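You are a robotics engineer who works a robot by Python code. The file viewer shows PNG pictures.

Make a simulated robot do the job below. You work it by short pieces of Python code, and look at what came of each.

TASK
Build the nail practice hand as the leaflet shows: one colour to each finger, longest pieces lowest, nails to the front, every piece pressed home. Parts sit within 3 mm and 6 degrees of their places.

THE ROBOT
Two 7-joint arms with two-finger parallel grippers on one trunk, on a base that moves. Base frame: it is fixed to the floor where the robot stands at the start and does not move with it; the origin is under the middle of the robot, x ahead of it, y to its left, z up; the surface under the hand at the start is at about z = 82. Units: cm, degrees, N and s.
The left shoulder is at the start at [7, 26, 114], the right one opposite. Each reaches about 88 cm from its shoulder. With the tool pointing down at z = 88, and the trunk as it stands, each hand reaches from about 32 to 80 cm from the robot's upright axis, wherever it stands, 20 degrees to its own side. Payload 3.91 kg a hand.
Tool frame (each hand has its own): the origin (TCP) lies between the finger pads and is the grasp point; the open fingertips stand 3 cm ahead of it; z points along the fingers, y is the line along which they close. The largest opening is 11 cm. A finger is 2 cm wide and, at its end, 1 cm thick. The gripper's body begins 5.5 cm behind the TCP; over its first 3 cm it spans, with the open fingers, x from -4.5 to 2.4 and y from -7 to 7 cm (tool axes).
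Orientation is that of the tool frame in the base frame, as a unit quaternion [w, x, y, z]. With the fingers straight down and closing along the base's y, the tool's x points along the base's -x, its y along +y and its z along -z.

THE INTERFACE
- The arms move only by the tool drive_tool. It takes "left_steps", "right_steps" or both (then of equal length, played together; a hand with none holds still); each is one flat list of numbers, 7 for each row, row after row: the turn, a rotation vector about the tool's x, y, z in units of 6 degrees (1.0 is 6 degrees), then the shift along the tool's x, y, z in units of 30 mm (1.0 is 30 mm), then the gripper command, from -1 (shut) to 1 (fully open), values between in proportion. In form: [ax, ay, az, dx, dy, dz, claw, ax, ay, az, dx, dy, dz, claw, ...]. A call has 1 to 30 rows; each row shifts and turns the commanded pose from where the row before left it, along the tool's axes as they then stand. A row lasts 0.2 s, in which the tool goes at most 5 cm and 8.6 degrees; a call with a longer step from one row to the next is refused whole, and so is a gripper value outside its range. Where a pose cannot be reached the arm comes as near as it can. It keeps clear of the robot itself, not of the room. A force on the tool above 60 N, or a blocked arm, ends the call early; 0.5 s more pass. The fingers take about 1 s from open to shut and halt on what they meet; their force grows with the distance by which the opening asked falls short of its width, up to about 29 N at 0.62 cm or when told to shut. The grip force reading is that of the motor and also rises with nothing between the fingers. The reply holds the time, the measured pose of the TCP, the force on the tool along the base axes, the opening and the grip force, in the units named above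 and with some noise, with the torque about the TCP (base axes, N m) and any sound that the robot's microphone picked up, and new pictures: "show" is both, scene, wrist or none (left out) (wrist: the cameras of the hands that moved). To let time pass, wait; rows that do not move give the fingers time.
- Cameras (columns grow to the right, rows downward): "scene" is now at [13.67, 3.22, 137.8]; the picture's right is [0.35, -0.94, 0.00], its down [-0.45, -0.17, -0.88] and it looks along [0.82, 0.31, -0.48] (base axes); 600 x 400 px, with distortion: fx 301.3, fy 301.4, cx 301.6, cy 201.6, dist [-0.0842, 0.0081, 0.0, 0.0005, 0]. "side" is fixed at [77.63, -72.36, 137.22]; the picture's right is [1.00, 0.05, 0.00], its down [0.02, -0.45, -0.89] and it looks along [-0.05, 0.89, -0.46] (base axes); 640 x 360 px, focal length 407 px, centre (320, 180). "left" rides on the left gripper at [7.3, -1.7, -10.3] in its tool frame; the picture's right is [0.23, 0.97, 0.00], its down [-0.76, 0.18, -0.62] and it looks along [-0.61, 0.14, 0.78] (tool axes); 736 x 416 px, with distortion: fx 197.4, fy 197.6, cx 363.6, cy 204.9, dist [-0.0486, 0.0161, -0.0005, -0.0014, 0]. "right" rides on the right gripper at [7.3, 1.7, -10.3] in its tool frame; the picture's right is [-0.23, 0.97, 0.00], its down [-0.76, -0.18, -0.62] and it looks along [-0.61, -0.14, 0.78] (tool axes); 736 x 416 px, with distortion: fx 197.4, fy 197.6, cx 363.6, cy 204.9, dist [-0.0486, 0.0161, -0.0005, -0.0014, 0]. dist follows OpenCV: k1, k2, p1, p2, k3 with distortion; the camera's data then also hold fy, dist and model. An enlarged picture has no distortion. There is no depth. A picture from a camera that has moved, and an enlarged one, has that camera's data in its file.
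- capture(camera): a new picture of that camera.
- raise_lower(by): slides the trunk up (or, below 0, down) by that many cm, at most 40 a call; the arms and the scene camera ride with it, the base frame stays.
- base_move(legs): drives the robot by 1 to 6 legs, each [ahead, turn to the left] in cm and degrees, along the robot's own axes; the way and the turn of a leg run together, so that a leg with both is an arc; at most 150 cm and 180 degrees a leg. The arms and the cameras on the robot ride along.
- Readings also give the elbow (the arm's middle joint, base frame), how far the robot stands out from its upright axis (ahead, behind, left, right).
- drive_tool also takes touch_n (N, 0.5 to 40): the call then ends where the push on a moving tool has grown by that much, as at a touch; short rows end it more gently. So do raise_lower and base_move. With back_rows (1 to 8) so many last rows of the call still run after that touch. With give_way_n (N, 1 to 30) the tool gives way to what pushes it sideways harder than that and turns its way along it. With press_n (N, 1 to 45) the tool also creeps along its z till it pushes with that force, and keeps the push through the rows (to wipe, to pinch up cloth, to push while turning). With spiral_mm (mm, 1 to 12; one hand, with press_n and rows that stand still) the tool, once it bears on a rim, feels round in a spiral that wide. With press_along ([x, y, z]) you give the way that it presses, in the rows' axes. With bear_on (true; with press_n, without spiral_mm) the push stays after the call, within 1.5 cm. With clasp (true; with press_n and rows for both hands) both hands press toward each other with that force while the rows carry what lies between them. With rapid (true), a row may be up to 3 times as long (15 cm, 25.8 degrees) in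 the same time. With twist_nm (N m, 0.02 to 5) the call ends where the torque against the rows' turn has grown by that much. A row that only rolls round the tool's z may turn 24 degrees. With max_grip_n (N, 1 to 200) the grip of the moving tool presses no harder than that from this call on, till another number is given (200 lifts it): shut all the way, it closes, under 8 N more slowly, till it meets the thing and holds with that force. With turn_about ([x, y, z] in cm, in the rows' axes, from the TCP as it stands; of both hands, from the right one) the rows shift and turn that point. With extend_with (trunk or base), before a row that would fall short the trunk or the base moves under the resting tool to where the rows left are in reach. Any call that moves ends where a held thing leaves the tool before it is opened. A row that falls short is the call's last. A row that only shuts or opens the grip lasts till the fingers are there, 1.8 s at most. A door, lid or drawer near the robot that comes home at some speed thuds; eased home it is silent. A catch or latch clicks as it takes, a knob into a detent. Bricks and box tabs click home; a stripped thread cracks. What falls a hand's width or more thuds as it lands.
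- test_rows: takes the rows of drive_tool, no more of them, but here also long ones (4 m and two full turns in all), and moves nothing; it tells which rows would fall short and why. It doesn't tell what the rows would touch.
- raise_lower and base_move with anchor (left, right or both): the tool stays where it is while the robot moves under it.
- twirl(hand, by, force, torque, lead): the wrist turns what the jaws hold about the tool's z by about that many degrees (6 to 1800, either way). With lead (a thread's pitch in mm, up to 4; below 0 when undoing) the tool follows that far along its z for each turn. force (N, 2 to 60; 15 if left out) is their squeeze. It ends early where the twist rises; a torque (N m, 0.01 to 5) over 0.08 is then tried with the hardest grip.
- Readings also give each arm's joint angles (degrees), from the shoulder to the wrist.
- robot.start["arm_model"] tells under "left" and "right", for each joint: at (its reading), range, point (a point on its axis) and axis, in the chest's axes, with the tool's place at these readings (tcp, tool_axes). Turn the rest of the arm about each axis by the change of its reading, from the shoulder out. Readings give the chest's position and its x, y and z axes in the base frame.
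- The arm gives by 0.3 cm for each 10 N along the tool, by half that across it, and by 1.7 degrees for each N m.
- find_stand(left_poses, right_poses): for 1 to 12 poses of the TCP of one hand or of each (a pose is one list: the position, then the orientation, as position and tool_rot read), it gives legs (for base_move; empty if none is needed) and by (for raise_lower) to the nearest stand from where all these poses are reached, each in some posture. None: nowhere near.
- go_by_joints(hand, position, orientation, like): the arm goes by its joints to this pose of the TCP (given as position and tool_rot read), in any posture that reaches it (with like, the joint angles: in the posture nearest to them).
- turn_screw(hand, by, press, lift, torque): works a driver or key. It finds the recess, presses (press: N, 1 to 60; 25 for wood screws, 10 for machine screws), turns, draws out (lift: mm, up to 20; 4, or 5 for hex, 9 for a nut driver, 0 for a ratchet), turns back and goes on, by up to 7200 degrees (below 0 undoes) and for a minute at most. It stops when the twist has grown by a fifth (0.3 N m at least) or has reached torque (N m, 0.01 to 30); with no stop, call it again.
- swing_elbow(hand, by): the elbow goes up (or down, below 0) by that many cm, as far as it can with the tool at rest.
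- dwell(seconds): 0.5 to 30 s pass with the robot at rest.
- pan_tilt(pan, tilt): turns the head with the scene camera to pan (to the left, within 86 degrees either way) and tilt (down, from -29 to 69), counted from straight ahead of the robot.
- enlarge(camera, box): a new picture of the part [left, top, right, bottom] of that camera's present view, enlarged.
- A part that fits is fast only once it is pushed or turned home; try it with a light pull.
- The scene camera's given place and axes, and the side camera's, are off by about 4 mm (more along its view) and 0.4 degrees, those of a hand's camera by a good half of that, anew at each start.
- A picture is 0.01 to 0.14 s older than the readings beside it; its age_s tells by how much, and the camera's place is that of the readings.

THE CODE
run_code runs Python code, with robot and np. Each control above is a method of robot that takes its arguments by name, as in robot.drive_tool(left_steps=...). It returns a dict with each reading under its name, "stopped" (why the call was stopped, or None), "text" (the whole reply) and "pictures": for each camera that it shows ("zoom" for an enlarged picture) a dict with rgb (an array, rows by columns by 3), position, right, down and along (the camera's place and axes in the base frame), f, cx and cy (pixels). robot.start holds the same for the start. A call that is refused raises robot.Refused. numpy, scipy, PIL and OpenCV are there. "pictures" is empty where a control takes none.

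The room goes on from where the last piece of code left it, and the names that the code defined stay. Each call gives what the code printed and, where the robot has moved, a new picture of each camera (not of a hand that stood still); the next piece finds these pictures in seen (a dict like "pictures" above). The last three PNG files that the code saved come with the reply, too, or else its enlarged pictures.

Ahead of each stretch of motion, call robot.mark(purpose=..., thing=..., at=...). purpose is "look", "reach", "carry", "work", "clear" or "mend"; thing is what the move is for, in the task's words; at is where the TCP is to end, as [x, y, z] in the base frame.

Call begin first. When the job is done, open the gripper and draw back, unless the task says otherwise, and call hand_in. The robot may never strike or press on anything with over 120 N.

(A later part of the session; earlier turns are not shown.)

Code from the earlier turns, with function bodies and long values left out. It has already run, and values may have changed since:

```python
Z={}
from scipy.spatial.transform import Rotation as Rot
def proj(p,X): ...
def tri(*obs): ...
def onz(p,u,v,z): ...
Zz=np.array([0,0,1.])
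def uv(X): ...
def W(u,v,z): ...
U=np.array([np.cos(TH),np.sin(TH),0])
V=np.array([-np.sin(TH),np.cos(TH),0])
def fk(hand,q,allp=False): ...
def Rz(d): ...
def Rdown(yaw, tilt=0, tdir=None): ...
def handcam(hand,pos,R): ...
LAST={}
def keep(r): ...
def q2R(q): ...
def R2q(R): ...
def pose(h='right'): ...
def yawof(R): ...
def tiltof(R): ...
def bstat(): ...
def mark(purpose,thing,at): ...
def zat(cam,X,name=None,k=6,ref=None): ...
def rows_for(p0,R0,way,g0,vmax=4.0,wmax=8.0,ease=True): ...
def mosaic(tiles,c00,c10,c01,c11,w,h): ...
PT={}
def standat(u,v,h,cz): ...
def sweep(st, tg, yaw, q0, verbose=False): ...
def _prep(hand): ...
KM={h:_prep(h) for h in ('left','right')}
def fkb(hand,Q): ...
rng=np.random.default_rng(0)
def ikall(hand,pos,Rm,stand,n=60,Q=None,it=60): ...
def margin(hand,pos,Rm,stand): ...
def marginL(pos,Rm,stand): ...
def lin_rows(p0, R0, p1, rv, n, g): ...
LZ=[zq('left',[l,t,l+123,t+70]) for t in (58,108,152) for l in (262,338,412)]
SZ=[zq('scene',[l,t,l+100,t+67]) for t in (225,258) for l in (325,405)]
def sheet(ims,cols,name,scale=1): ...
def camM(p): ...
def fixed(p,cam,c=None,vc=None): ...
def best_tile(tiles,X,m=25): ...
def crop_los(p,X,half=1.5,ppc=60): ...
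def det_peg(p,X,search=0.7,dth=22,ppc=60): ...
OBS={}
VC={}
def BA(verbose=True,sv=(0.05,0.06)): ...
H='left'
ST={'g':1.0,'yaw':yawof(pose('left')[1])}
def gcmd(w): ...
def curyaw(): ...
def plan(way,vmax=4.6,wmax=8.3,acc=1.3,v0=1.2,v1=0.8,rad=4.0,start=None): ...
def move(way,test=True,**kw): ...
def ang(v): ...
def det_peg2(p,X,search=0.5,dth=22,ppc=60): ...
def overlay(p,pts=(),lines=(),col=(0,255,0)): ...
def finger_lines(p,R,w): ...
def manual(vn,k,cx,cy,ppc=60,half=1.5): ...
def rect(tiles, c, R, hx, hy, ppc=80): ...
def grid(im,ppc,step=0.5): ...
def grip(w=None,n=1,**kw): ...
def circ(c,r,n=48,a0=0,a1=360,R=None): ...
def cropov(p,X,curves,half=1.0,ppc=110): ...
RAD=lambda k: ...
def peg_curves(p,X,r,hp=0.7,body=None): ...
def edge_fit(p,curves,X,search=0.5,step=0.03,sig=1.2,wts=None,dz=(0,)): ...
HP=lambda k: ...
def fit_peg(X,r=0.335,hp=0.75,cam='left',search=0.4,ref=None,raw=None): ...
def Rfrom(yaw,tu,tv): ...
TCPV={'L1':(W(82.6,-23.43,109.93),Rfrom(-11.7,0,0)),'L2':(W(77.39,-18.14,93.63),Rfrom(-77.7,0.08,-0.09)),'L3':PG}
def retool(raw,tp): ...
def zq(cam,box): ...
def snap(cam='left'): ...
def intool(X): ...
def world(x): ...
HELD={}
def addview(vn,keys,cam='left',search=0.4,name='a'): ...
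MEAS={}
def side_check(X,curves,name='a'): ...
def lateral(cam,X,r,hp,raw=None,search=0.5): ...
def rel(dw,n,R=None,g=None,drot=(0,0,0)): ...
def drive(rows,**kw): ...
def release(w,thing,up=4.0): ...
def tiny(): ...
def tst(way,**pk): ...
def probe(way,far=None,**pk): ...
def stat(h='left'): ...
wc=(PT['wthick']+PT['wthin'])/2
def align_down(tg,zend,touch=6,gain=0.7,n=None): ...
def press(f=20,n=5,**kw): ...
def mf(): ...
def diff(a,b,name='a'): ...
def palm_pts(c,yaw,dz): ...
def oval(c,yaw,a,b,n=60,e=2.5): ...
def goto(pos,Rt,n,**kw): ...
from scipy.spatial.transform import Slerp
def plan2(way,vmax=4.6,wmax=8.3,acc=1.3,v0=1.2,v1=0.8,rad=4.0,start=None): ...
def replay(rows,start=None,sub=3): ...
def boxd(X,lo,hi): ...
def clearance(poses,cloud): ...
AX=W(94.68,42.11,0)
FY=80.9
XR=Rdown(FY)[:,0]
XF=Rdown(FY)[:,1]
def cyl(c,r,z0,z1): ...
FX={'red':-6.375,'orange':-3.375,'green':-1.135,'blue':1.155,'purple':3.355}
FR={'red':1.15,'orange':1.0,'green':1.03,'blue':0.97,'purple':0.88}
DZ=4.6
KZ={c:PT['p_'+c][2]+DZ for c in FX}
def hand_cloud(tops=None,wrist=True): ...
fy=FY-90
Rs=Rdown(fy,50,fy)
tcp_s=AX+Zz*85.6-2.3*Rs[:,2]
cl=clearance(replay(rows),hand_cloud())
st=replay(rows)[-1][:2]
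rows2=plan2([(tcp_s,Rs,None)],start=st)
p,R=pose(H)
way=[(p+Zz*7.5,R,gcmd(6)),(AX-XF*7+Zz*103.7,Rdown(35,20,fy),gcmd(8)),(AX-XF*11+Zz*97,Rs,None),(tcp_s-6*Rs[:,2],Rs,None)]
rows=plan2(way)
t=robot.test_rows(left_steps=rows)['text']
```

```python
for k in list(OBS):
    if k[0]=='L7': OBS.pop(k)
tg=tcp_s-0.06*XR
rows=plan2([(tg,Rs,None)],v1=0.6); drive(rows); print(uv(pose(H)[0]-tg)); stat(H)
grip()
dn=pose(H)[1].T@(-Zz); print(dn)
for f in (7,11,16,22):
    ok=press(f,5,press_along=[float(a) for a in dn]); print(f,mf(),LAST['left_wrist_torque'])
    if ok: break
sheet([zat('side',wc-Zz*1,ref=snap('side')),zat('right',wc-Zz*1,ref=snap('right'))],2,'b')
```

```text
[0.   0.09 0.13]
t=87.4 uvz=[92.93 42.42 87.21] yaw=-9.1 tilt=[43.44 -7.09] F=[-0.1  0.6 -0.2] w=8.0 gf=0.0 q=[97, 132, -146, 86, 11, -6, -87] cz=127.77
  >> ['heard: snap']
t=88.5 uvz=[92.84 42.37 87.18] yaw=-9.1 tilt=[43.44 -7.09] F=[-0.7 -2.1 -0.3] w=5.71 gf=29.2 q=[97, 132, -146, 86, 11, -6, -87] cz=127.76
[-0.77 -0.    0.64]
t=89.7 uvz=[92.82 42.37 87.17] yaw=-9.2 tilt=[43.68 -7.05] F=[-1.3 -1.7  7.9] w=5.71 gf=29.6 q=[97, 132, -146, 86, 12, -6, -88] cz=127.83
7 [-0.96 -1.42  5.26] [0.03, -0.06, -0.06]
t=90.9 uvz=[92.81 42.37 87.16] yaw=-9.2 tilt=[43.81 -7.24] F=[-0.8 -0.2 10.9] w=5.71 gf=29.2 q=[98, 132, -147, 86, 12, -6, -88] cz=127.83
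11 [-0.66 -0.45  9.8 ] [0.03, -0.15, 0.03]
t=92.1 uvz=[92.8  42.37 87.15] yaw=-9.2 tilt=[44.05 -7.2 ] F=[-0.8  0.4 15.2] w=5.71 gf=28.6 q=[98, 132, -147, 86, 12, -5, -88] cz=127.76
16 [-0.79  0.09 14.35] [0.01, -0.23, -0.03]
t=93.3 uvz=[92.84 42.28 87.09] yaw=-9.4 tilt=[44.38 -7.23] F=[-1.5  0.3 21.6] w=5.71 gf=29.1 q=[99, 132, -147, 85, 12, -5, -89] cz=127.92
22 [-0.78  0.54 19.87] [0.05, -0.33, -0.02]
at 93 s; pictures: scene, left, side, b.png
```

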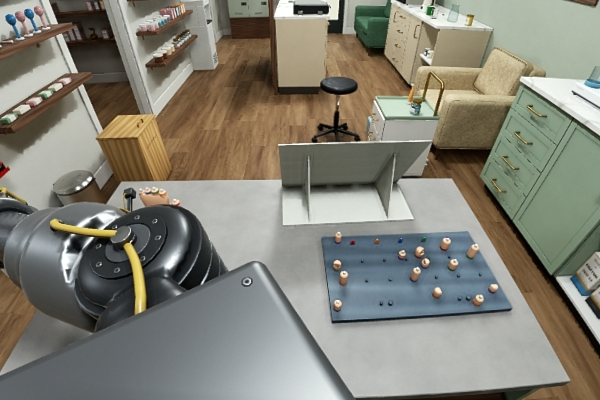

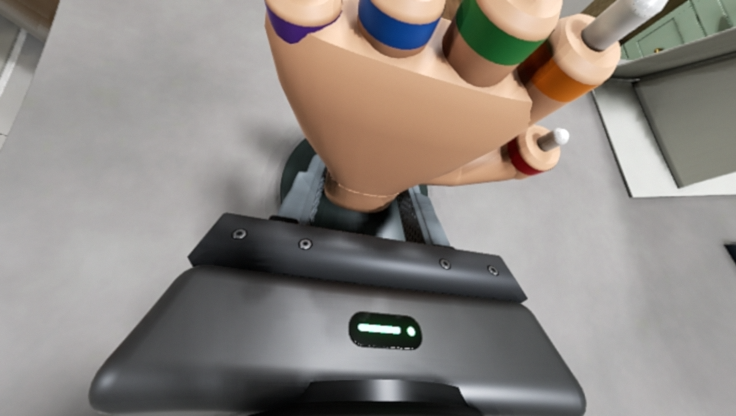

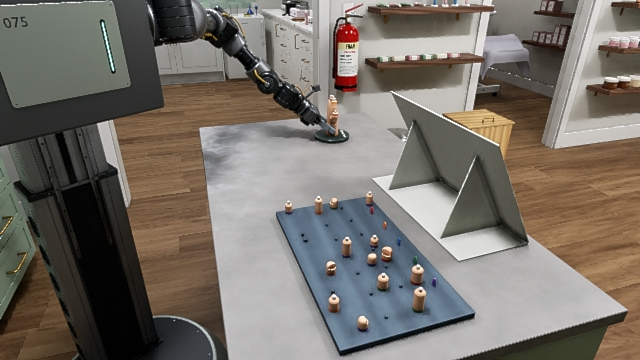

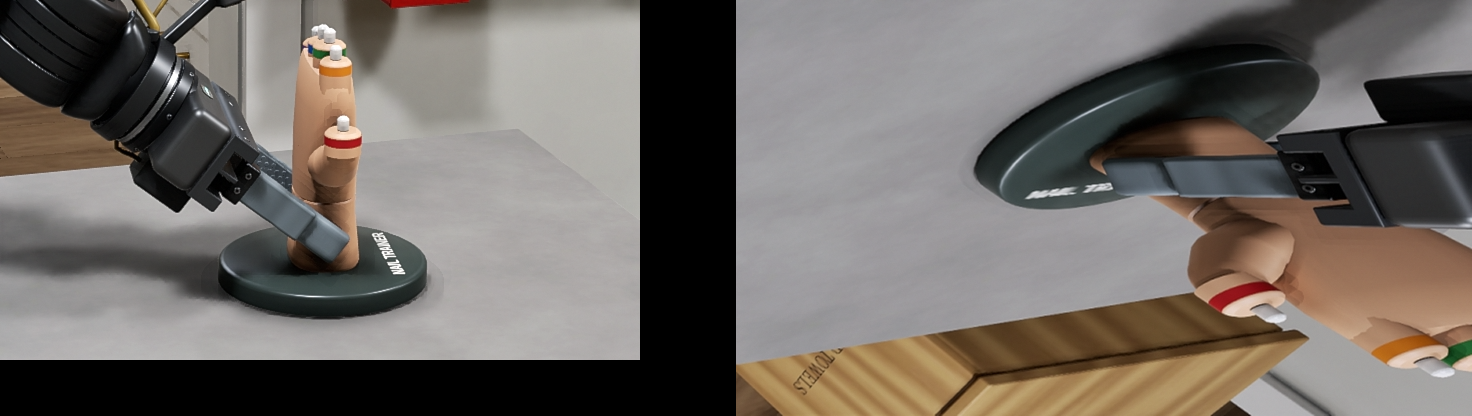

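```python
ref4=zat('side',wc-Zz*1,ref=snap('side'))
r=drive(rel(Zz*0.95,3)+[0,0,0,0,0,0,-1]*3); stat(H); print(mf())
F=mf()[2]
if F>-4:
    k=(21.6-F)/0.95; r=drive(rel(Zz*(F+6)/k,1)+[0,0,0,0,0,0,-1]*3); stat(H); print(k,mf())
ref5=zat('side',wc-Zz*1,ref=snap('side')); diff(ref4,ref5)
```

```text
t=94.6 uvz=[92.93 42.4  87.13] yaw=-9.1 tilt=[43.5  -7.11] F=[-1.5 -3.2  1.2] w=5.71 gf=29.4 q=[100, 134, -143, 86, 7, -5, -91] cz=127.94
[-1.11 -2.15  1.41]
t=95.5 uvz=[92.94 42.41 87.14] yaw=-9.2 tilt=[43.13 -7.28] F=[-0.5 -3.2 -4.4] w=5.71 gf=29.1 q=[100, 134, -143, 87, 6, -5, -91] cz=127.88
21.25263157894737 [-1.09 -3.65 -4.24]
at 96 s; pictures: scene, right, side, a.png
```

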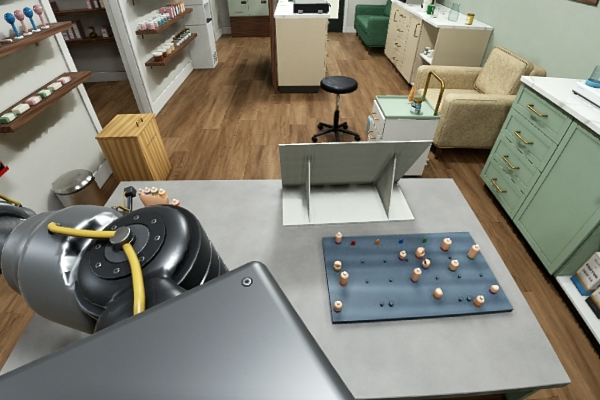

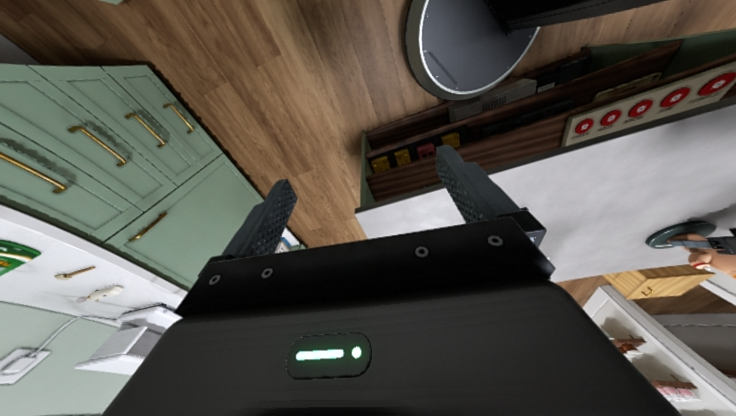

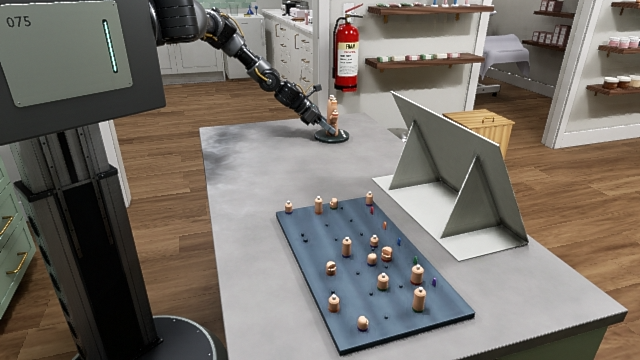

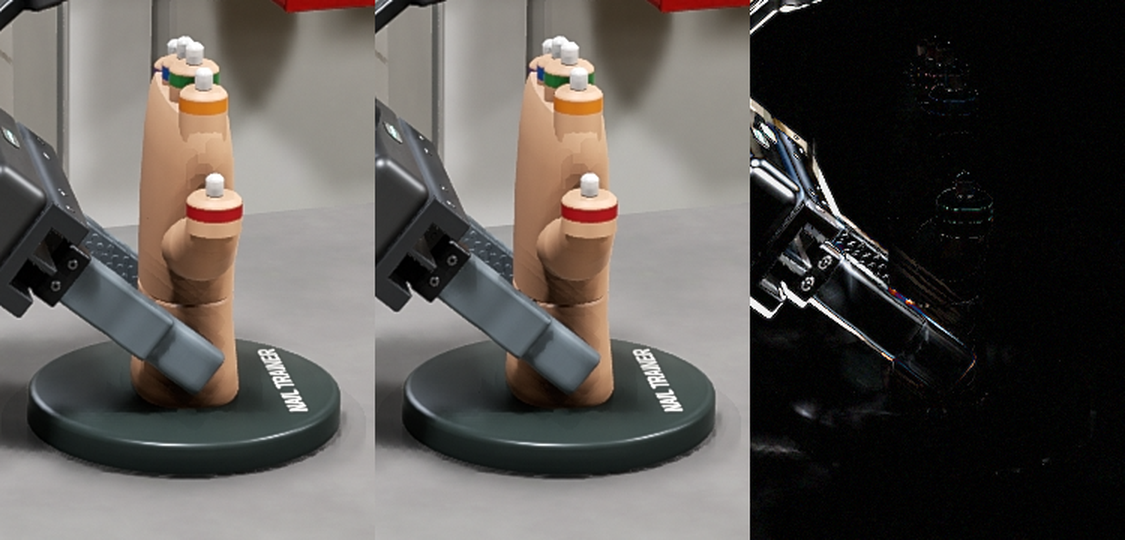

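```python
def margin2(pos,yaw,h,cz,n=30):
    rg=KM['left'][5]; Q=rng.uniform([20,0,-145,20,-84,-10,-100],[130,130,-80,100,-20,60,100],(n,7))
    Q,e=ikall('left',pos,Rdown(yaw),standat(18.98,5.33,h,cz),Q=Q,it=40); ok=(e<0.05)&(Q[:,2]<-55)&(Q[:,0]>-10)&(Q[:,5]>-40)&(Q[:,4]<0)
    if not ok.any(): return '  -  '
    m=np.minimum(Q-rg[:,0],rg[:,1]-Q)[:,:6].min(1); m[~ok]=-1; i=m.argmax(); return f'{int(m[i]):2d}/{int(Q[i,3]):2d}'
TT={k:np.r_[PT[k][:2],87.2] for k in ['red1','green1','green2','orange2','purple3','blue4','green4','purple4','blue2','orange1']}
TT.update(thumb=AX+XR*FX['red']+Zz*97.5,mid=AX+XR*FX['green']+Zz*101.5,midT=AX+XR*FX['green']+Zz*113,lit=AX+XR*FX['purple']+Zz*100,litT=AX+XR*FX['purple']+Zz*110)
hs=[-59,-66,-72,-78,-84]
for cz in (128,121):
    print('cz',cz,hs)
    for k,t in TT.items(): print('  %8s'%k,[margin2(t,81,h,cz) for h in hs])
tiny()
```

```text
cz 128 [-59, -66, -72, -78, -84]
      red1 ['  -  ', '  -  ', '21/25', '24/45', '25/56']
    green1 ['  -  ', '  -  ', '  -  ', ' 9/18', '23/38']
    green2 [' 4/19', '23/43', '23/56', '24/66', '25/73']
   orange2 ['21/37', '23/57', '23/67', '24/76', '25/84']
   purple3 ['  -  ', '  -  ', '21/35', '23/52', '24/62']
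     blue4 ['23/45', '23/59', '24/66', '24/73', '25/77']
    green4 ['  -  ', '18/22', '23/43', '24/55', '25/62']
   purple4 ['  -  ', '  -  ', '  -  ', ' 9/17', '23/35']
     blue2 ['18/125', '13/130', '10/133', ' 7/136', ' 6/137']
   orange1 ['24/112', '23/117', '22/121', '20/123', '18/125']
     thumb ['35/81', '30/80', '28/78', '20/72', '14/64']
       mid ['32/72', '29/74', '24/67', '19/59', '17/36']
      midT ['23/70', '21/65', '18/59', '16/50', '16/36']
       lit ['36/62', '31/54', '24/41', ' 8/35', '  -  ']
      litT ['28/61', '25/58', '23/48', '19/38', ' 0/34']
cz 121 [-59, -66, -72, -78, -84]
      red1 ['  -  ', ' 5/21', '17/42', '19/54', '19/63']
    green1 ['  -  ', '  -  ', '  -  ', '17/32', '19/49']
    green2 ['15/33', '20/53', '18/64', '21/73', '20/80']
   orange2 ['20/50', '17/64', '21/75', '21/83', '20/90']
   purple3 ['  -  ', '11/22', '17/46', '17/59', '21/70']
     blue4 ['20/54', '21/66', '19/74', '17/79', '16/83']
    green4 ['  -  ', '13/35', '19/53', '19/62', '17/68']
   purple4 ['  -  ', '  -  ', '  -  ', '17/30', '19/46']
     blue2 ['10/133', ' 5/138', ' 1/142', '  -  ', '  -  ']
   orange1 ['19/119', '17/124', '12/128', ' 9/131', '10/133']
     thumb ['27/84', '23/80', '19/78', '18/77', '13/70']
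       mid ['27/72', '23/68', '19/60', '17/65', '15/41']
      midT ['13/73', '17/62', '16/55', '15/43', '17/31']
       lit ['29/64', '27/57', '25/48', '17/39', '  -  ']
      litT ['21/63', '22/53', '23/42', '20/36', ' 1/32']
at 96 s; pictures: none, as the robot has not moved
```

```python
LZf=[fixed(retool(t,TCPV['L1']),'left',vc=VC['L1']) for t in LZ]; SZf=[fixed(t,'scene',vc=VC['S2']) for t in SZ]
Df=[fixed(Z[k],'side') for k in('d1','d2','d3')]
def Lm(x,y,z):   # pixel of the earlier tray mosaic (plane z=85, stated camera) -> point on level z
    X=W(90-y/869*29,-5-x/1409*47,85); t=best_tile(LZ,X,2); a=proj(t,X); i=[id(q) for q in LZ].index(id(t)); return LZf[i],a[0],a[1]
print('tray corners',uv(tri(Lm(84,781,0),(SZf[2],51,762-396))[0]),uv(tri(Lm(1363,742,0),(Df[2],108,366))[0]))
TP=[]
for (x,y),(ti,a,b) in [((538,482),(0,389,322)),((534,300),(0,354,207)),((712,295),(0,484,203)),((895,470),(1,186,301)),((1073,466),(1,317,296)),((1250,461),(1,447,291)),((1067,285),(1,260,186))]:
    X,e=tri(Lm(x,y,0),(SZf[ti],a,b)); TP.append(X); print(uv(X),e)
for k,(x,y),(ti,a,b) in [('red4',(302,130),(0,168,90)),('orange4',(505,123),(0,310,86)),('blue4',(708,118),(0,449,81)),('green4',(915,112),(1,113,73)),('purple4',(1123,106),(1,249,69))]:
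    X,e=tri(Lm(x,y,0),(SZf[ti],a,b)); PT[k]=X; print(k,uv(X),e)
tiny()
```

```text
tray corners [63.02 -6.9  83.28] [ 64.33 -51.24  83.88]
[ 73.65 -22.9   83.73] [0.0, 0.0]
[ 79.95 -22.77  83.69] [0.0, 0.0]
[ 80.11 -28.96  83.66] [0.0, 0.0]
[ 74.   -35.32  83.62] [0.0, 0.0]
[ 74.14 -41.49  83.66] [0.01, 0.01]
[ 74.31 -47.65  83.67] [0.01, 0.01]
[ 80.45 -41.29  83.7 ] [0.01, 0.01]
red4 [ 86.09 -14.88  84.98] [0.14, 0.14]
orange4 [ 86.27 -21.8   85.03] [0.03, 0.03]
blue4 [ 86.42 -28.64  85.12] [0.02, 0.02]
green4 [ 86.61 -35.57  85.16] [0.04, 0.04]
purple4 [ 86.79 -42.62  85.11] [0.11, 0.11]
at 96 s; pictures: none, as the robot has not moved
```

```python
TZ=83.3
for k,a in dict(red3=(81.55,-32.65,86.2),blue3=(77.95,-33.3,85.9),orange3=(69.05,-33.3,85.9),purple3=(69.6,-48.5,85.8),green3=(77.9,-9.45,86)).items(): PT[k]=W(*a)
ON={c+str(l) for c in FX for l in(1,2,3,4)}-{'red2'}
TU=Rz(1.5)@U; TV=Rz(1.5)@V
GP=[W(73.65,-22.9,0)+TU*6.3*i+TV*6.19*j for i in(-1,0,1) for j in range(-4,3)]
def tray_cloud(skip=None):
    C=[cyl(g,0.35,TZ,83.75) for g in GP]
    for k in ON:
        if k==skip: continue
        c,l=k[:-1],k[-1]; X=PT[k]
        if l in'12': C+=[cyl(X,FR[c],TZ,X[2]-0.65),cyl(X,0.34,X[2]-0.6,X[2]+0.1)]
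        elif l=='3': C.append(cyl(X,FR[c],TZ,X[2]))
        else: C.append(np.array([np.r_[(X+TV*s)[:2],z] for s in(-.6,-.3,0,.3,.6) for z in np.linspace(TZ,X[2],5)]))
    C.append(np.array([W(100.7-0.045*(v+15)+(107.8-z)*0.59,v,z) for v in np.arange(-37,8,1.) for z in np.arange(83,108.5,1.2)]))   # leaflet
    C.append(np.array([W(95.5-0.045*(v+15)+(z-82)*0.38,v,z) for v in (-28,-27,-26,-25,-5,-4,-3,-2) for z in np.arange(82,104,1.)]))
    return np.concatenate(C)
def best_yaw(k,pref,w,ztip,rng_=range(-60,61,10),need=0.8):
    cl=tray_cloud(k); out=[]
    for d in sorted(rng_,key=abs):
        y=pref+d; c=min(clearance([(np.r_[PT[k][:2],ztip+3],Rdown(y),w)],cl)[0]); out.append((round(float(c),2),y))
        if c>=need: return y,c
    return max(out)[::-1]
for k in sorted(ON):
    if k[-1] in '12': print(k,best_yaw(k,81,2*FR[k[:-1]]+1.6,TZ+(1.1 if k[-1]=='1' else 0.9),need=0.6))
mark('clear','wrist piece',tcp_s-6*Rs[:,2])
drive([0,0,0,0,0,0,gcmd(8)]); stat(H)
p,R=pose(H)
mark('reach','red long piece',np.r_[PT['red1'][:2],87.4])
way=[(p-7.5*R[:,2],R,None),(W(80,28,94.5),Rdown(15,25,0),gcmd(3.9)),(W(74,4,95),Rdown(60),None)]
rows=plan2(way,v1=1.2); print(len(rows)//7,clearance(replay(rows),np.r_[hand_cloud(),tray_cloud()]).min(0)); t=robot.test_rows(left_steps=rows)['text']; print(t)
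tiny()
```

```text
blue1 (81, np.float64(1.5411151421417575))
blue2 (81, np.float64(1.0366328434181589))
green1 (81, np.float64(1.5765587739328977))
green2 (71, np.float64(0.603002270250754))
orange1 (71, np.float64(0.7622898969850878))
orange2 (81, np.float64(0.6240739775295554))
purple1 (81, np.float64(3.0196210873042477))
purple2 (81, np.float64(0.9273649838912443))
red1 (111, np.float64(0.6605296752500844))
t=96.7 uvz=[92.9  42.27 87.12] yaw=-9.3 tilt=[43.15 -7.18] F=[-0.1 -0.5 -0.6] w=7.99 gf=0.0 q=[99, 134, -143, 87, 6, -5, -91] cz=127.89
14 [0.95 3.34 3.27]
every row is in reach
at 97 s; pictures: scene, left, side
```

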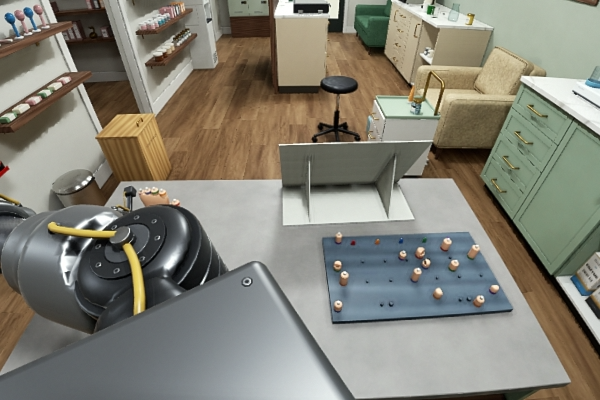

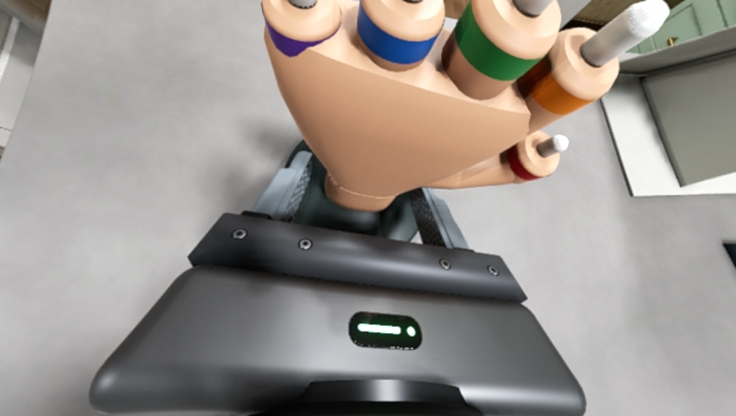

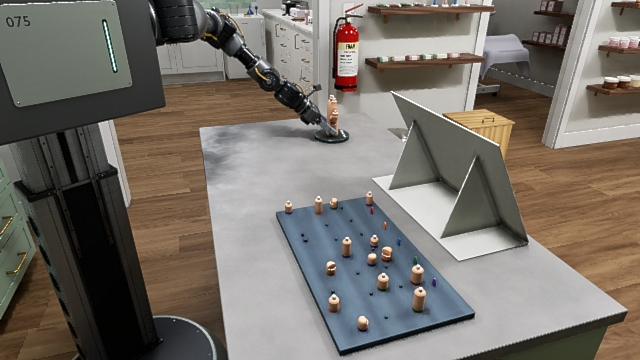

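```python
way=[(p-7.5*R[:,2],R,None),(W(81,26,94),Rdown(30,22,0),gcmd(3.9)),(W(80,-8.5,94.3),Rdown(128),None)]
rows=plan2(way,v1=1.2); pe,Re,_=replay(rows)[-1]
t=robot.test_rows(left_steps=rows+[0,0,0]+[float(a) for a in Re.T@(W(70,-40,92)-pe)/3]+[rows[-1]])['text']; print(len(rows)//7,t,clearance(replay(rows),np.r_[hand_cloud(),tray_cloud()]).min(0))
if 'every' in t:
    drive(rows); stat(H); ST['yaw']=128
    r=keep(robot.base_move(legs=[[0,-23]])); bstat(); stat(H)
    tg=np.r_[PT['red1'][:2],92.0]
    move([(tg+Zz*2,111,None),(tg,111,None)])
    addview('L8',['red1','green2','green1','purple2','blue1'])
```

```text
21 every row is in reach [0.95 3.35 3.28]
t=101.6 uvz=[80.11 -8.55 94.58] yaw=128.1 tilt=[0.39 0.14] F=[ 1.1  1.6 -0.1] w=3.91 gf=0.0 q=[96, 65, -112, 110, -73, -4, 141] cz=127.43
base [18.79  5.07] hd -64.0 chest [16.0, 11.4, 127.44] out [49.2, 28.4, 66.8, 56.0] head [58.0, 41.9]
t=104.6 uvz=[ 78.5  -13.88  94.51] yaw=122.7 tilt=[0.16 0.02] F=[-0.3  0.2 -0.2] w=3.91 gf=0.0 q=[96, 65, -112, 110, -73, -4, 141] cz=127.44 STOP=stopped in leg 1: the robot was blocked (the scanner: something stands in the base's way); the commanded pose is now the measured one
Traceback (most recent call last):
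  File "code68", line 8, in <module>
    move([(tg+Zz*2,111,None),(tg,111,None)])
    ~~~~^^^^^^^^^^^^^^^^^^^^^^^^^^^^^^^^^^^^
  File "code24", line 46, in move
    if 'every row is in reach' not in t: raise RuntimeError(t)
                                         ^^^^^^^^^^^^^^^^^^^^^
RuntimeError: left hand would fall short: row 9 (row 9: joint 3 at its end (1 is at the shoulder); short by 0.7 cm and 0.0 degrees; another posture of the arm reaches the last pose; with extend_with the robot looks for a place from which the rows are in reach)
at 105 s; pictures: scene, right, left, side
```

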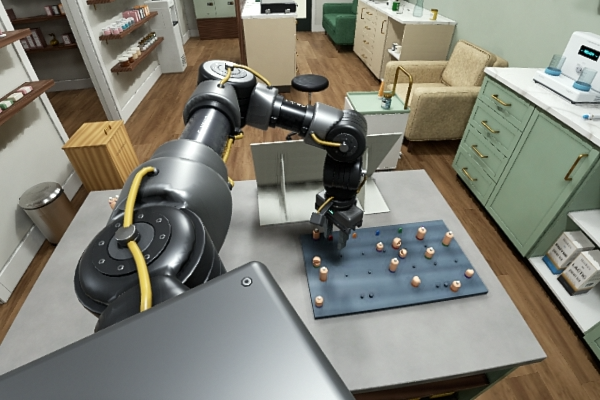

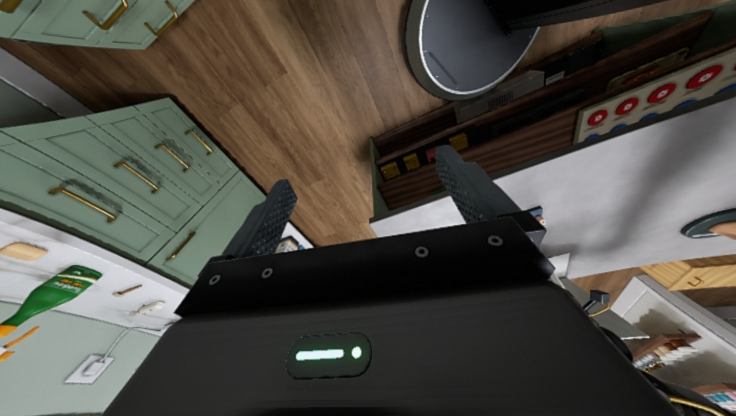

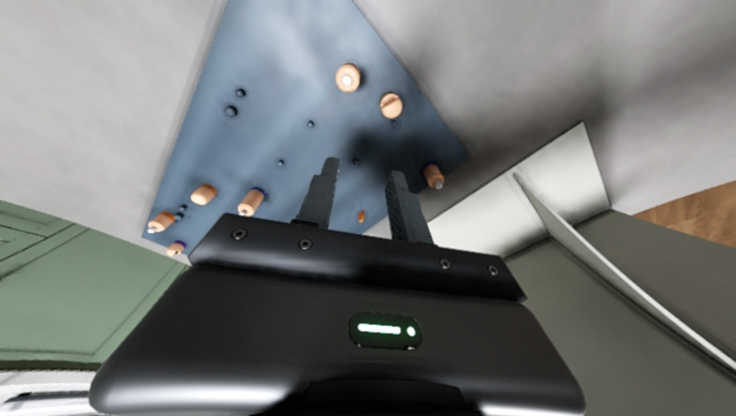

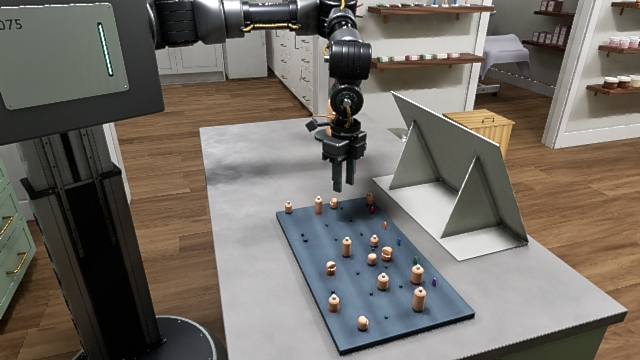

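```python
z=zq('right',[395,0,615,124]); zf=fixed(z,'right'); b=LAST['robot x, y, heading']; bx=np.array([b[0],b[1],0])
im=overlay(zf,lines=[circ(bx+Zz*zz,28.4,90) for zz in (3,20)]); 
sheet([im,zq('right',[440,55,563,125])['rgb']],1,'a',1.6)
```

```text
at 105 s; pictures: a.png
```

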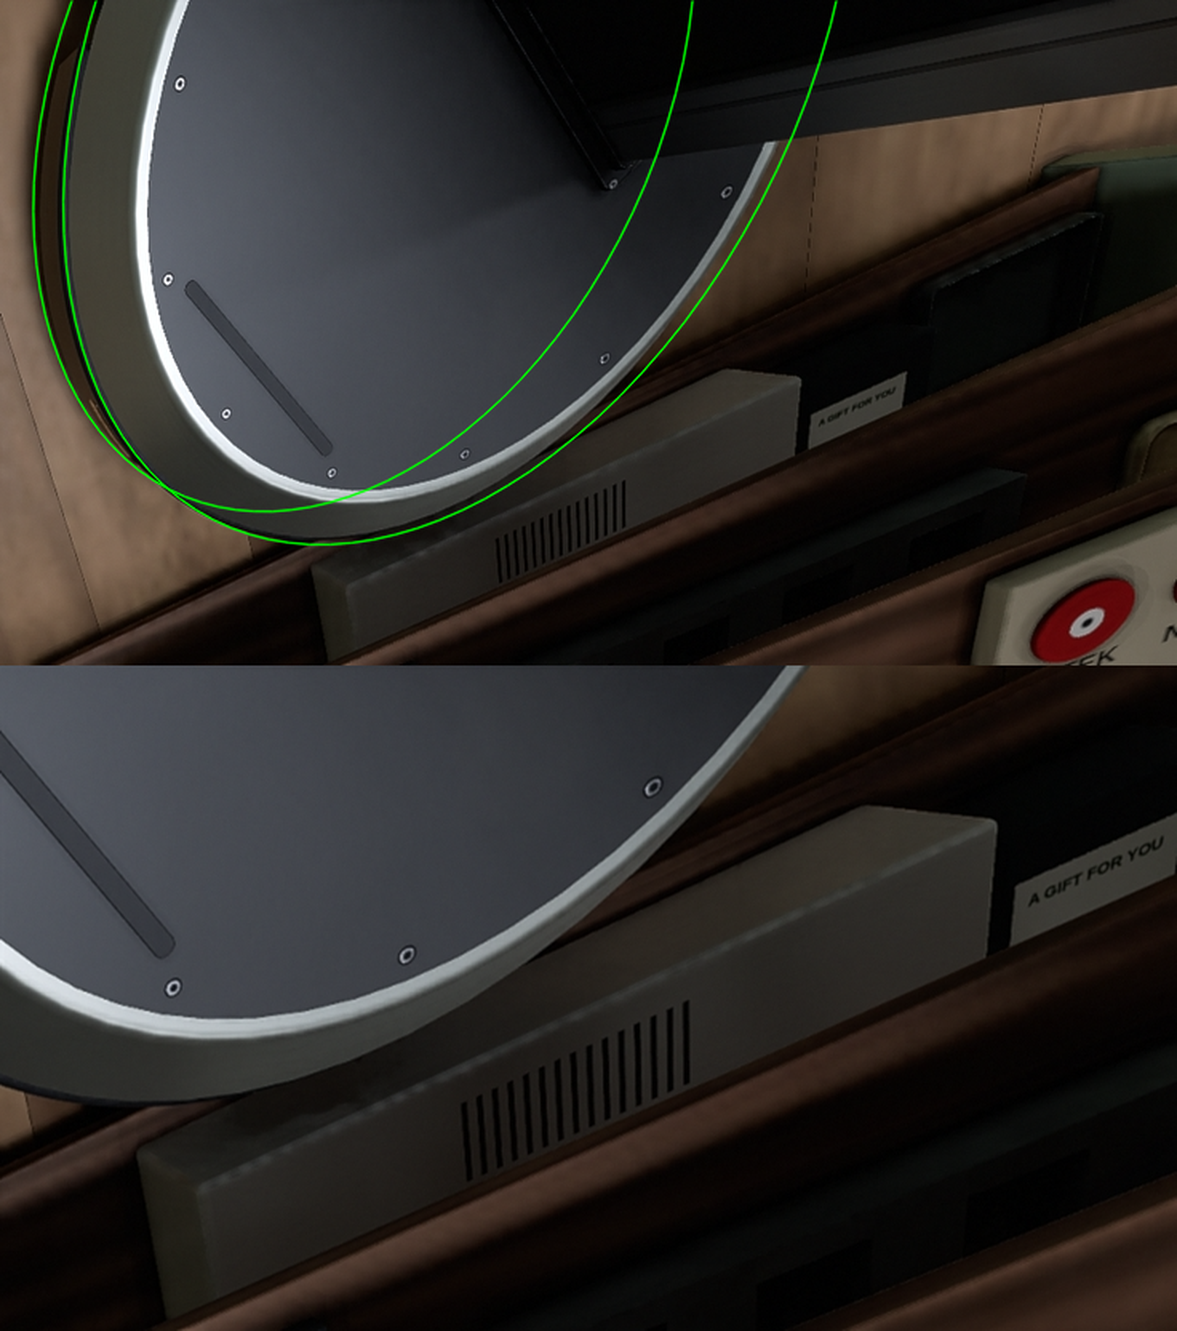

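```python
mark('reach','red long piece',np.r_[PT['red1'][:2],87.4])
r=keep(robot.base_move(legs=[[-3.3,0],[0,-20],[2.2,0]])); bstat(); stat(H); ST['yaw']=yawof(pose(H)[1]); tiny()
```

```text
base [17.69  7.91] hd -74.4 chest [13.67, 13.62, 127.43] out [49.2, 28.4, 66.8, 56.0] head [58.0, 41.9]
t=109.0 uvz=[ 72.66 -21.25  94.62] yaw=112.5 tilt=[0.16 0.  ] F=[-0.2 -0.2  0.2] w=3.91 gf=0.0 q=[96, 65, -112, 110, -73, -4, 141] cz=127.43 STOP=stopped in leg 2: the robot was blocked (the scanner: something stands in the base's way); the commanded pose is now the measured one
at 109 s; pictures: scene, right, left, side
```

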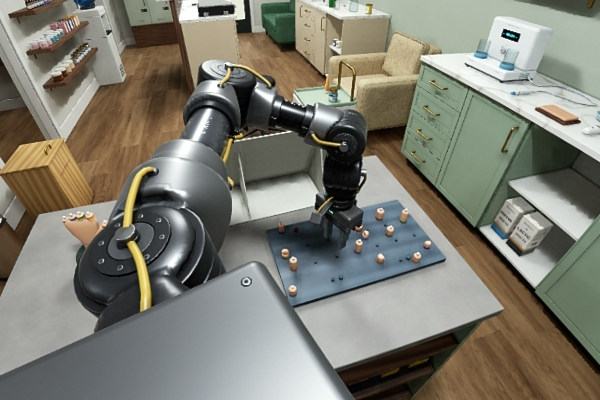

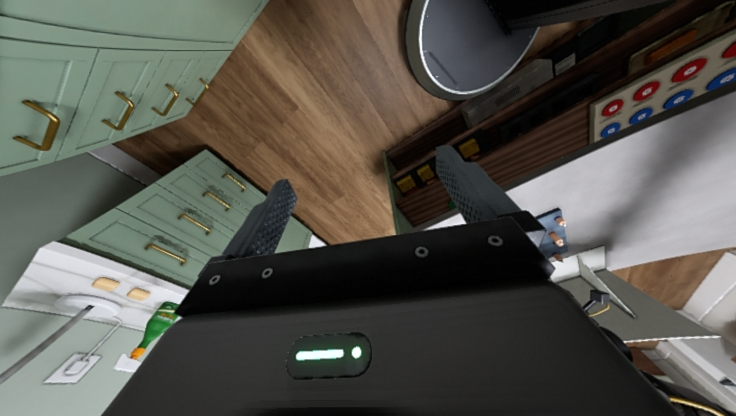

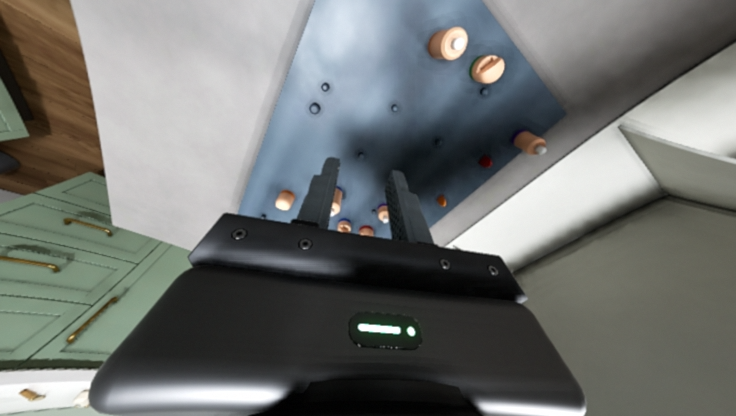

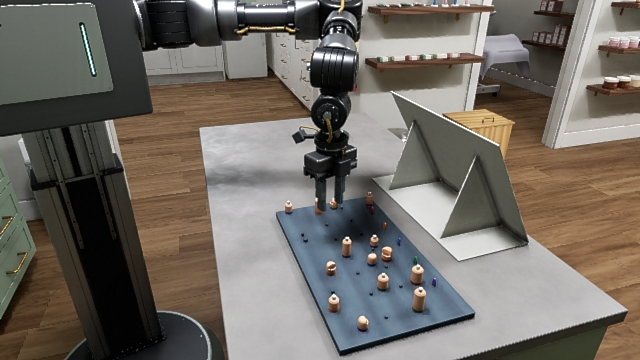

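```python
for a,b_ in [(265,5),(235,45),(207,146),(310,230)]: print(uv(onz(fixed(seen['right'],'right'),a,b_,0))[:2],end=' ')
tg=np.r_[PT['red1'][:2],100.0]
print(tst([(tg,111,None)]))
b=LAST['robot x, y, heading']; bu=uv([b[0],b[1],0]); hd=b[2]-20.2
def margin3(pos,yaw,st,n=30):
    rg=KM['left'][5]; Q=rng.uniform([20,0,-145,20,-84,-10,-100],[130,130,-80,100,-20,60,100],(n,7))
    Q,e=ikall('left',pos,Rdown(yaw),standat(*st),Q=Q,it=40); ok=(e<0.05)&(Q[:,2]<-55)&(Q[:,0]>-10)&(Q[:,5]>-40)&(Q[:,4]<0)
    if not ok.any(): return '  -  '
    m=np.minimum(Q-rg[:,0],rg[:,1]-Q)[:,:6].min(1); m[~ok]=-1; i=m.argmax(); return f'{int(m[i]):2d}/{int(Q[i,3]):2d}'
for k,t in TT.items(): print('%8s'%k,[margin3(t,81,(bu[0],bu[1],hd,cz)) for cz in(128,124,120)],[margin3(t,81,(16.9,6.8,-70,cz)) for cz in(128,124,120)])
tiny()
```

```text
[-44.97 -60.61] [-45.32 -85.4 ] [ -26.75 -150.83] [  73.22 -153.15] (8, 'every row is in reach')
    red1 [' 0/17', ' 7/19', '12/21'] ['  -  ', '  -  ', '  -  ']
  green1 ['  -  ', '  -  ', '  -  '] ['  -  ', '  -  ', '  -  ']
  green2 ['21/46', '22/53', '19/58'] ['22/38', '21/46', '14/48']
 orange2 ['24/61', '22/66', '13/67'] ['24/56', '21/60', '18/66']
 purple3 [' 8/20', '16/21', '16/36'] ['  -  ', ' 2/19', ' 8/20']
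   blue4 ['25/59', '20/63', '19/67'] ['24/54', '21/58', '19/62']
  green4 ['22/28', '20/38', '15/41'] [' 7/19', '16/20', '14/28']
 purple4 ['  -  ', '  -  ', '  -  '] ['  -  ', '  -  ', '  -  ']
   blue2 ['13/130', ' 8/135', ' 3/140'] ['15/128', '10/133', ' 6/137']
 orange1 ['22/117', '18/121', '12/125'] ['23/114', '18/119', '15/122']
   thumb ['27/77', '24/80', '19/79'] ['32/77', '27/78', '23/80']
     mid ['24/68', '22/69', '20/71'] ['29/68', '26/70', '23/60']
    midT ['17/60', '14/67', '15/55'] ['22/59', '20/57', '17/58']
     lit ['23/42', '26/46', '24/46'] ['27/42', '30/47', '28/48']
    litT ['23/47', '23/45', '22/42'] ['27/49', '25/47', '26/41']
at 109 s; pictures: scene, side
```

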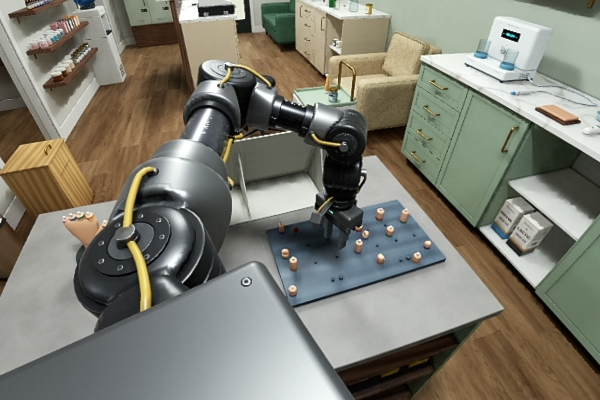

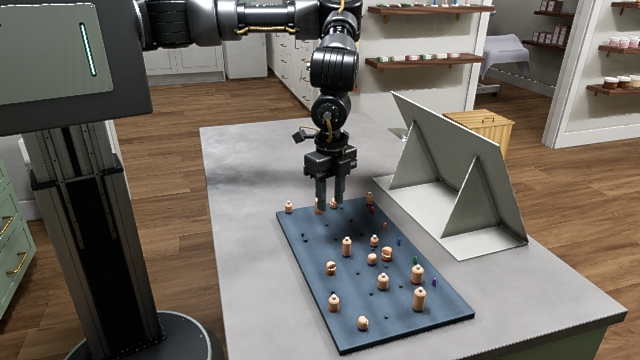

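```python
tg=np.r_[PT['red1'][:2],101.0]
move([(tg,111,None)])
r=keep(robot.raise_lower(by=-9)); stat(H)
addview('L8',['red1','green2','purple2','blue1'])
```

```text
>> ['stops so far: 2']
8 rows; err [ 0.12  0.13 -0.06] t=111.3 uvz=[ 84.07 -40.81 100.94] yaw=110.9 tilt=[0. 0.] F=[ 0.2 -0.4  0.5] w=3.91 gf=0.0 q=[97, 26, -138, 29, -72, 42, 102] cz=127.01
t=113.0 uvz=[ 83.98 -40.85  92.  ] yaw=110.9 tilt=[0. 0.] F=[ 0.5 -0.1  1.1] w=3.91 gf=0.1 q=[98, 26, -138, 29, -71, 42, 102] cz=118.02
red1 [0.08 0.01] 0.44 | green2 [0.09 0.03] 0.41 | purple2 out
blue1 out
at 113 s; pictures: scene, right, left, side, a.png
```

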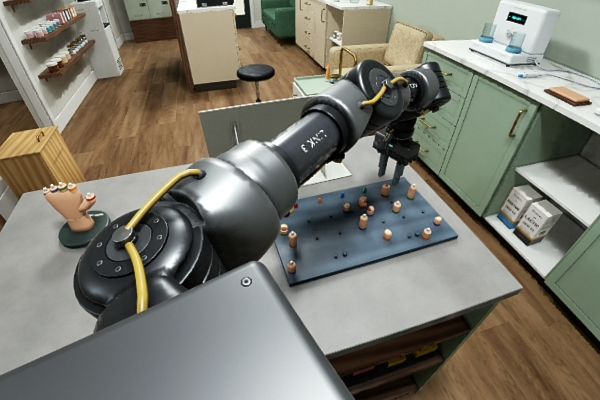

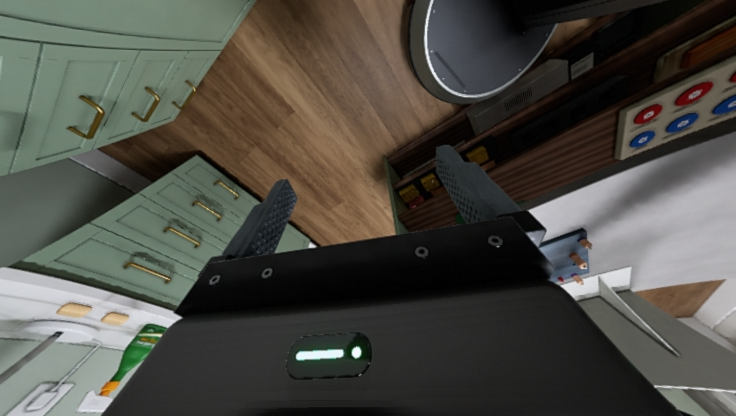

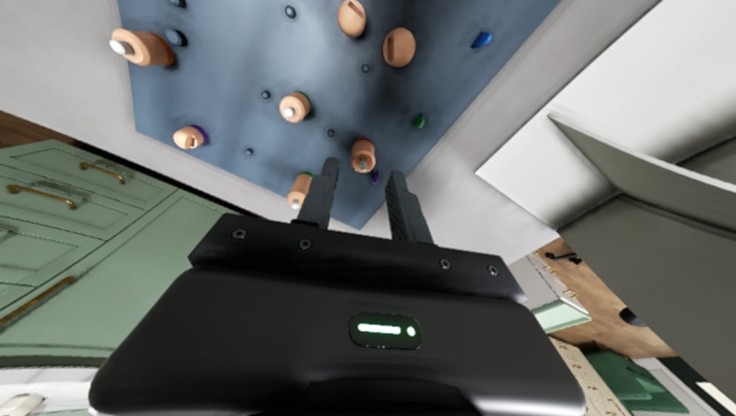

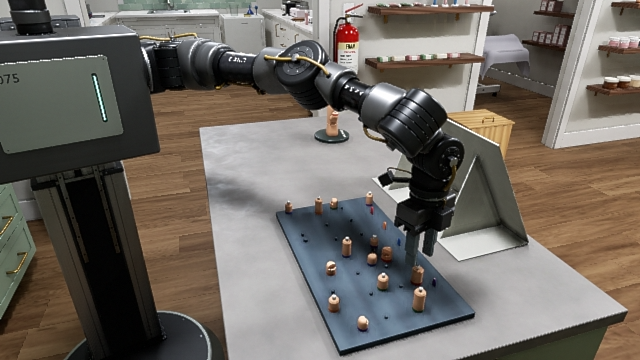

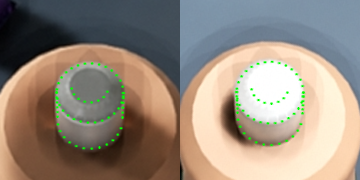

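```python
SHOT={}
def keepshots(keys,vn):
    ref=snap('left'); out=[]
    for k in keys:
        a,b=proj(ref['left'],PT[k]-Zz*0.8)
        if 10<a<726 and 10<b<230:
            z=zat('left',PT[k]-Zz*0.8,ref=ref); SHOT.setdefault(k,[]).append((vn,z)); out.append(crop_los(fixed(z,'left'),PT[k]-Zz*1.0,1.7,100)[0])
    return out
ims=keepshots(['red3','blue3','purple3','green4','blue4','purple4'],'L8'); sheet(ims,3,'a')
def pick_round(k,yaw,ztip,force=10):
    X=MEAS[k]; move([(np.r_[X[:2],ztip+3],yaw,None)],test=True,v1=0.6)
    grip(max_grip_n=force)
    Y,s,im,raw=fit_peg(X,0.335,0.75,search=0.5); HELD['top']=intool(Y); HELD['len']=PT[k][2]-TZ; ON.discard(k); print('held',HELD['top'],round(s,2)); return im
im=pick_round('red1',111,TZ+1.1); sheet([im],1,'b')
```

```text
>> ['stops so far: 2']
3 rows; err [ 0.01 -0.   -0.18] t=114.0 uvz=[ 84.03 -40.93  87.22] yaw=110.9 tilt=[0. 0.] F=[-1.4  0.2 -0.2] w=3.91 gf=0.0 q=[92, 26, -138, 26, -67, 42, 104] cz=118.01
  >> ['stops so far: 2']
t=115.9 uvz=[ 84.1  -41.12  87.27] yaw=110.9 tilt=[0. 0.] F=[-0.4 -0.   0.9] w=2.06 gf=8.6 q=[92, 25, -139, 26, -66, 43, 104] cz=118.01
held [ 0.04  0.02 -0.13] 0.4
at 116 s; pictures: scene, left, side, a.png, b.png
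```

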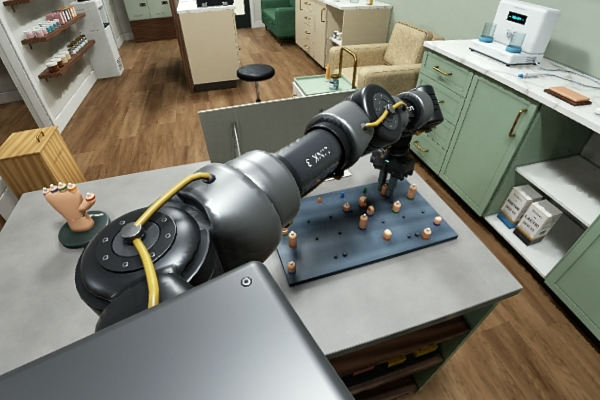

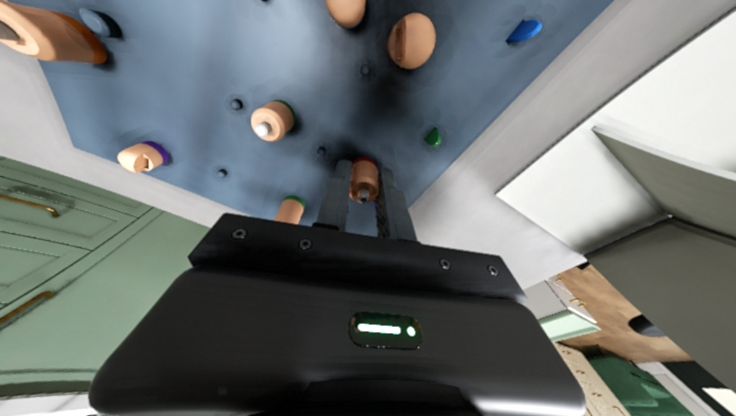

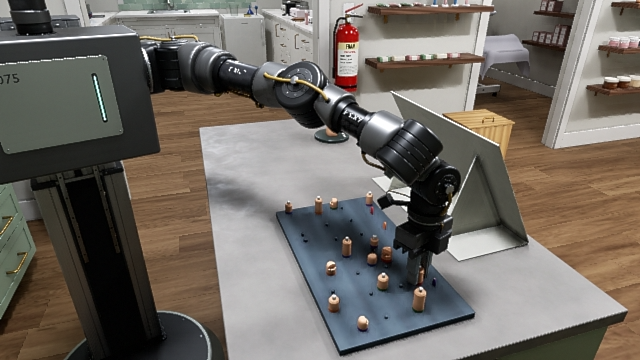

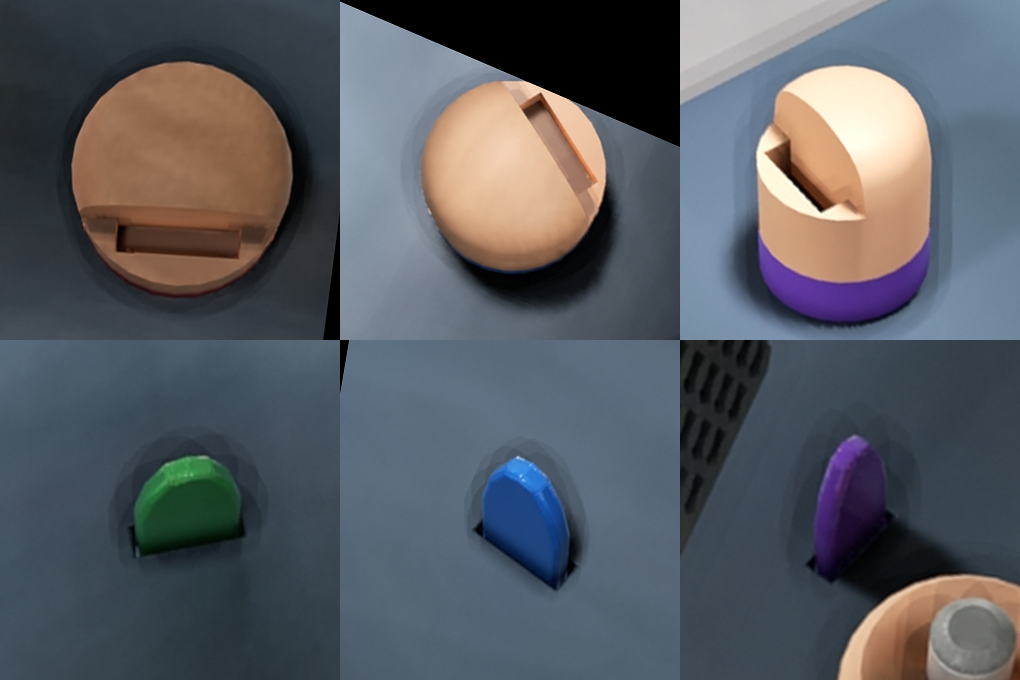

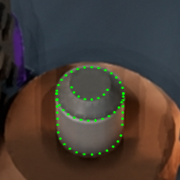

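```python
def drive(rows,**kw):
    kw.setdefault('show','none')
    r=keep(robot.drive_tool(left_steps=rows,**kw)); ST['g']=rows[-1]
    extra=[l for l in r['text'].split('\n') if not l.startswith(('clock','left_','right_','trunk','robot x','stands','chest','head','left joints allow','stops so far','stopped in'))]
    if extra: print('  >>',extra)
    for l in extra:
        if l.startswith('heard'): HEARD.append((LAST['clock'],l))
    return r
HEARD=[]
K=PT['k_red']; zb=HELD['top'][2]+HELD['len']
mark('carry','red long piece',np.r_[K[:2],K[2]-0.66+zb])
r=keep(robot.raise_lower(by=10)); stat(H)
stop=np.r_[(K-2*XR)[:2],K[2]+0.09+1.6+zb]
way=[(W(81,-15,97.3),None,None),(W(84,12,98.5),None,None),(stop,FY,None)]
rows,_,_=plan(way,rad=12); print(clearance(replay(rows),np.r_[hand_cloud(),tray_cloud()]).min(0))
move(way,rad=12)
addview('L9',['k_red','k_orange','k_green','k_blue','k_purple'])
Y,s,im,raw=fit_peg(world(HELD['top']),0.335,0.75); print(intool(Y),s)
```

```text
t=117.7 uvz=[ 84.16 -41.    97.08] yaw=110.9 tilt=[-0.08  0.08] F=[ 0.4 -0.1  0.4] w=2.06 gf=8.3 q=[92, 26, -138, 26, -66, 42, 104] cz=127.96
[ 2.64  6.84 10.35]
19 rows; err [-0.38  0.17  0.1 ] t=122.3 uvz=[ 92.97  34.01 100.17] yaw=81.1 tilt=[-0.06  0.1 ] F=[0.7 0.2 0.7] w=2.06 gf=8.6 q=[60, 126, -104, 78, -55, 24, 22] cz=127.98
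k_red [-0.06 -0.11] 0.41 | k_orange [-0.05 -0.12] 0.47 | k_green [-0.05 -0.13] 0.47 | k_blue [-0.04 -0.13] 0.47 | k_purple out

[ 0.05  0.01 -0.13] 0.342368494976301
at 122 s; pictures: scene, right, left, side, a.png
```

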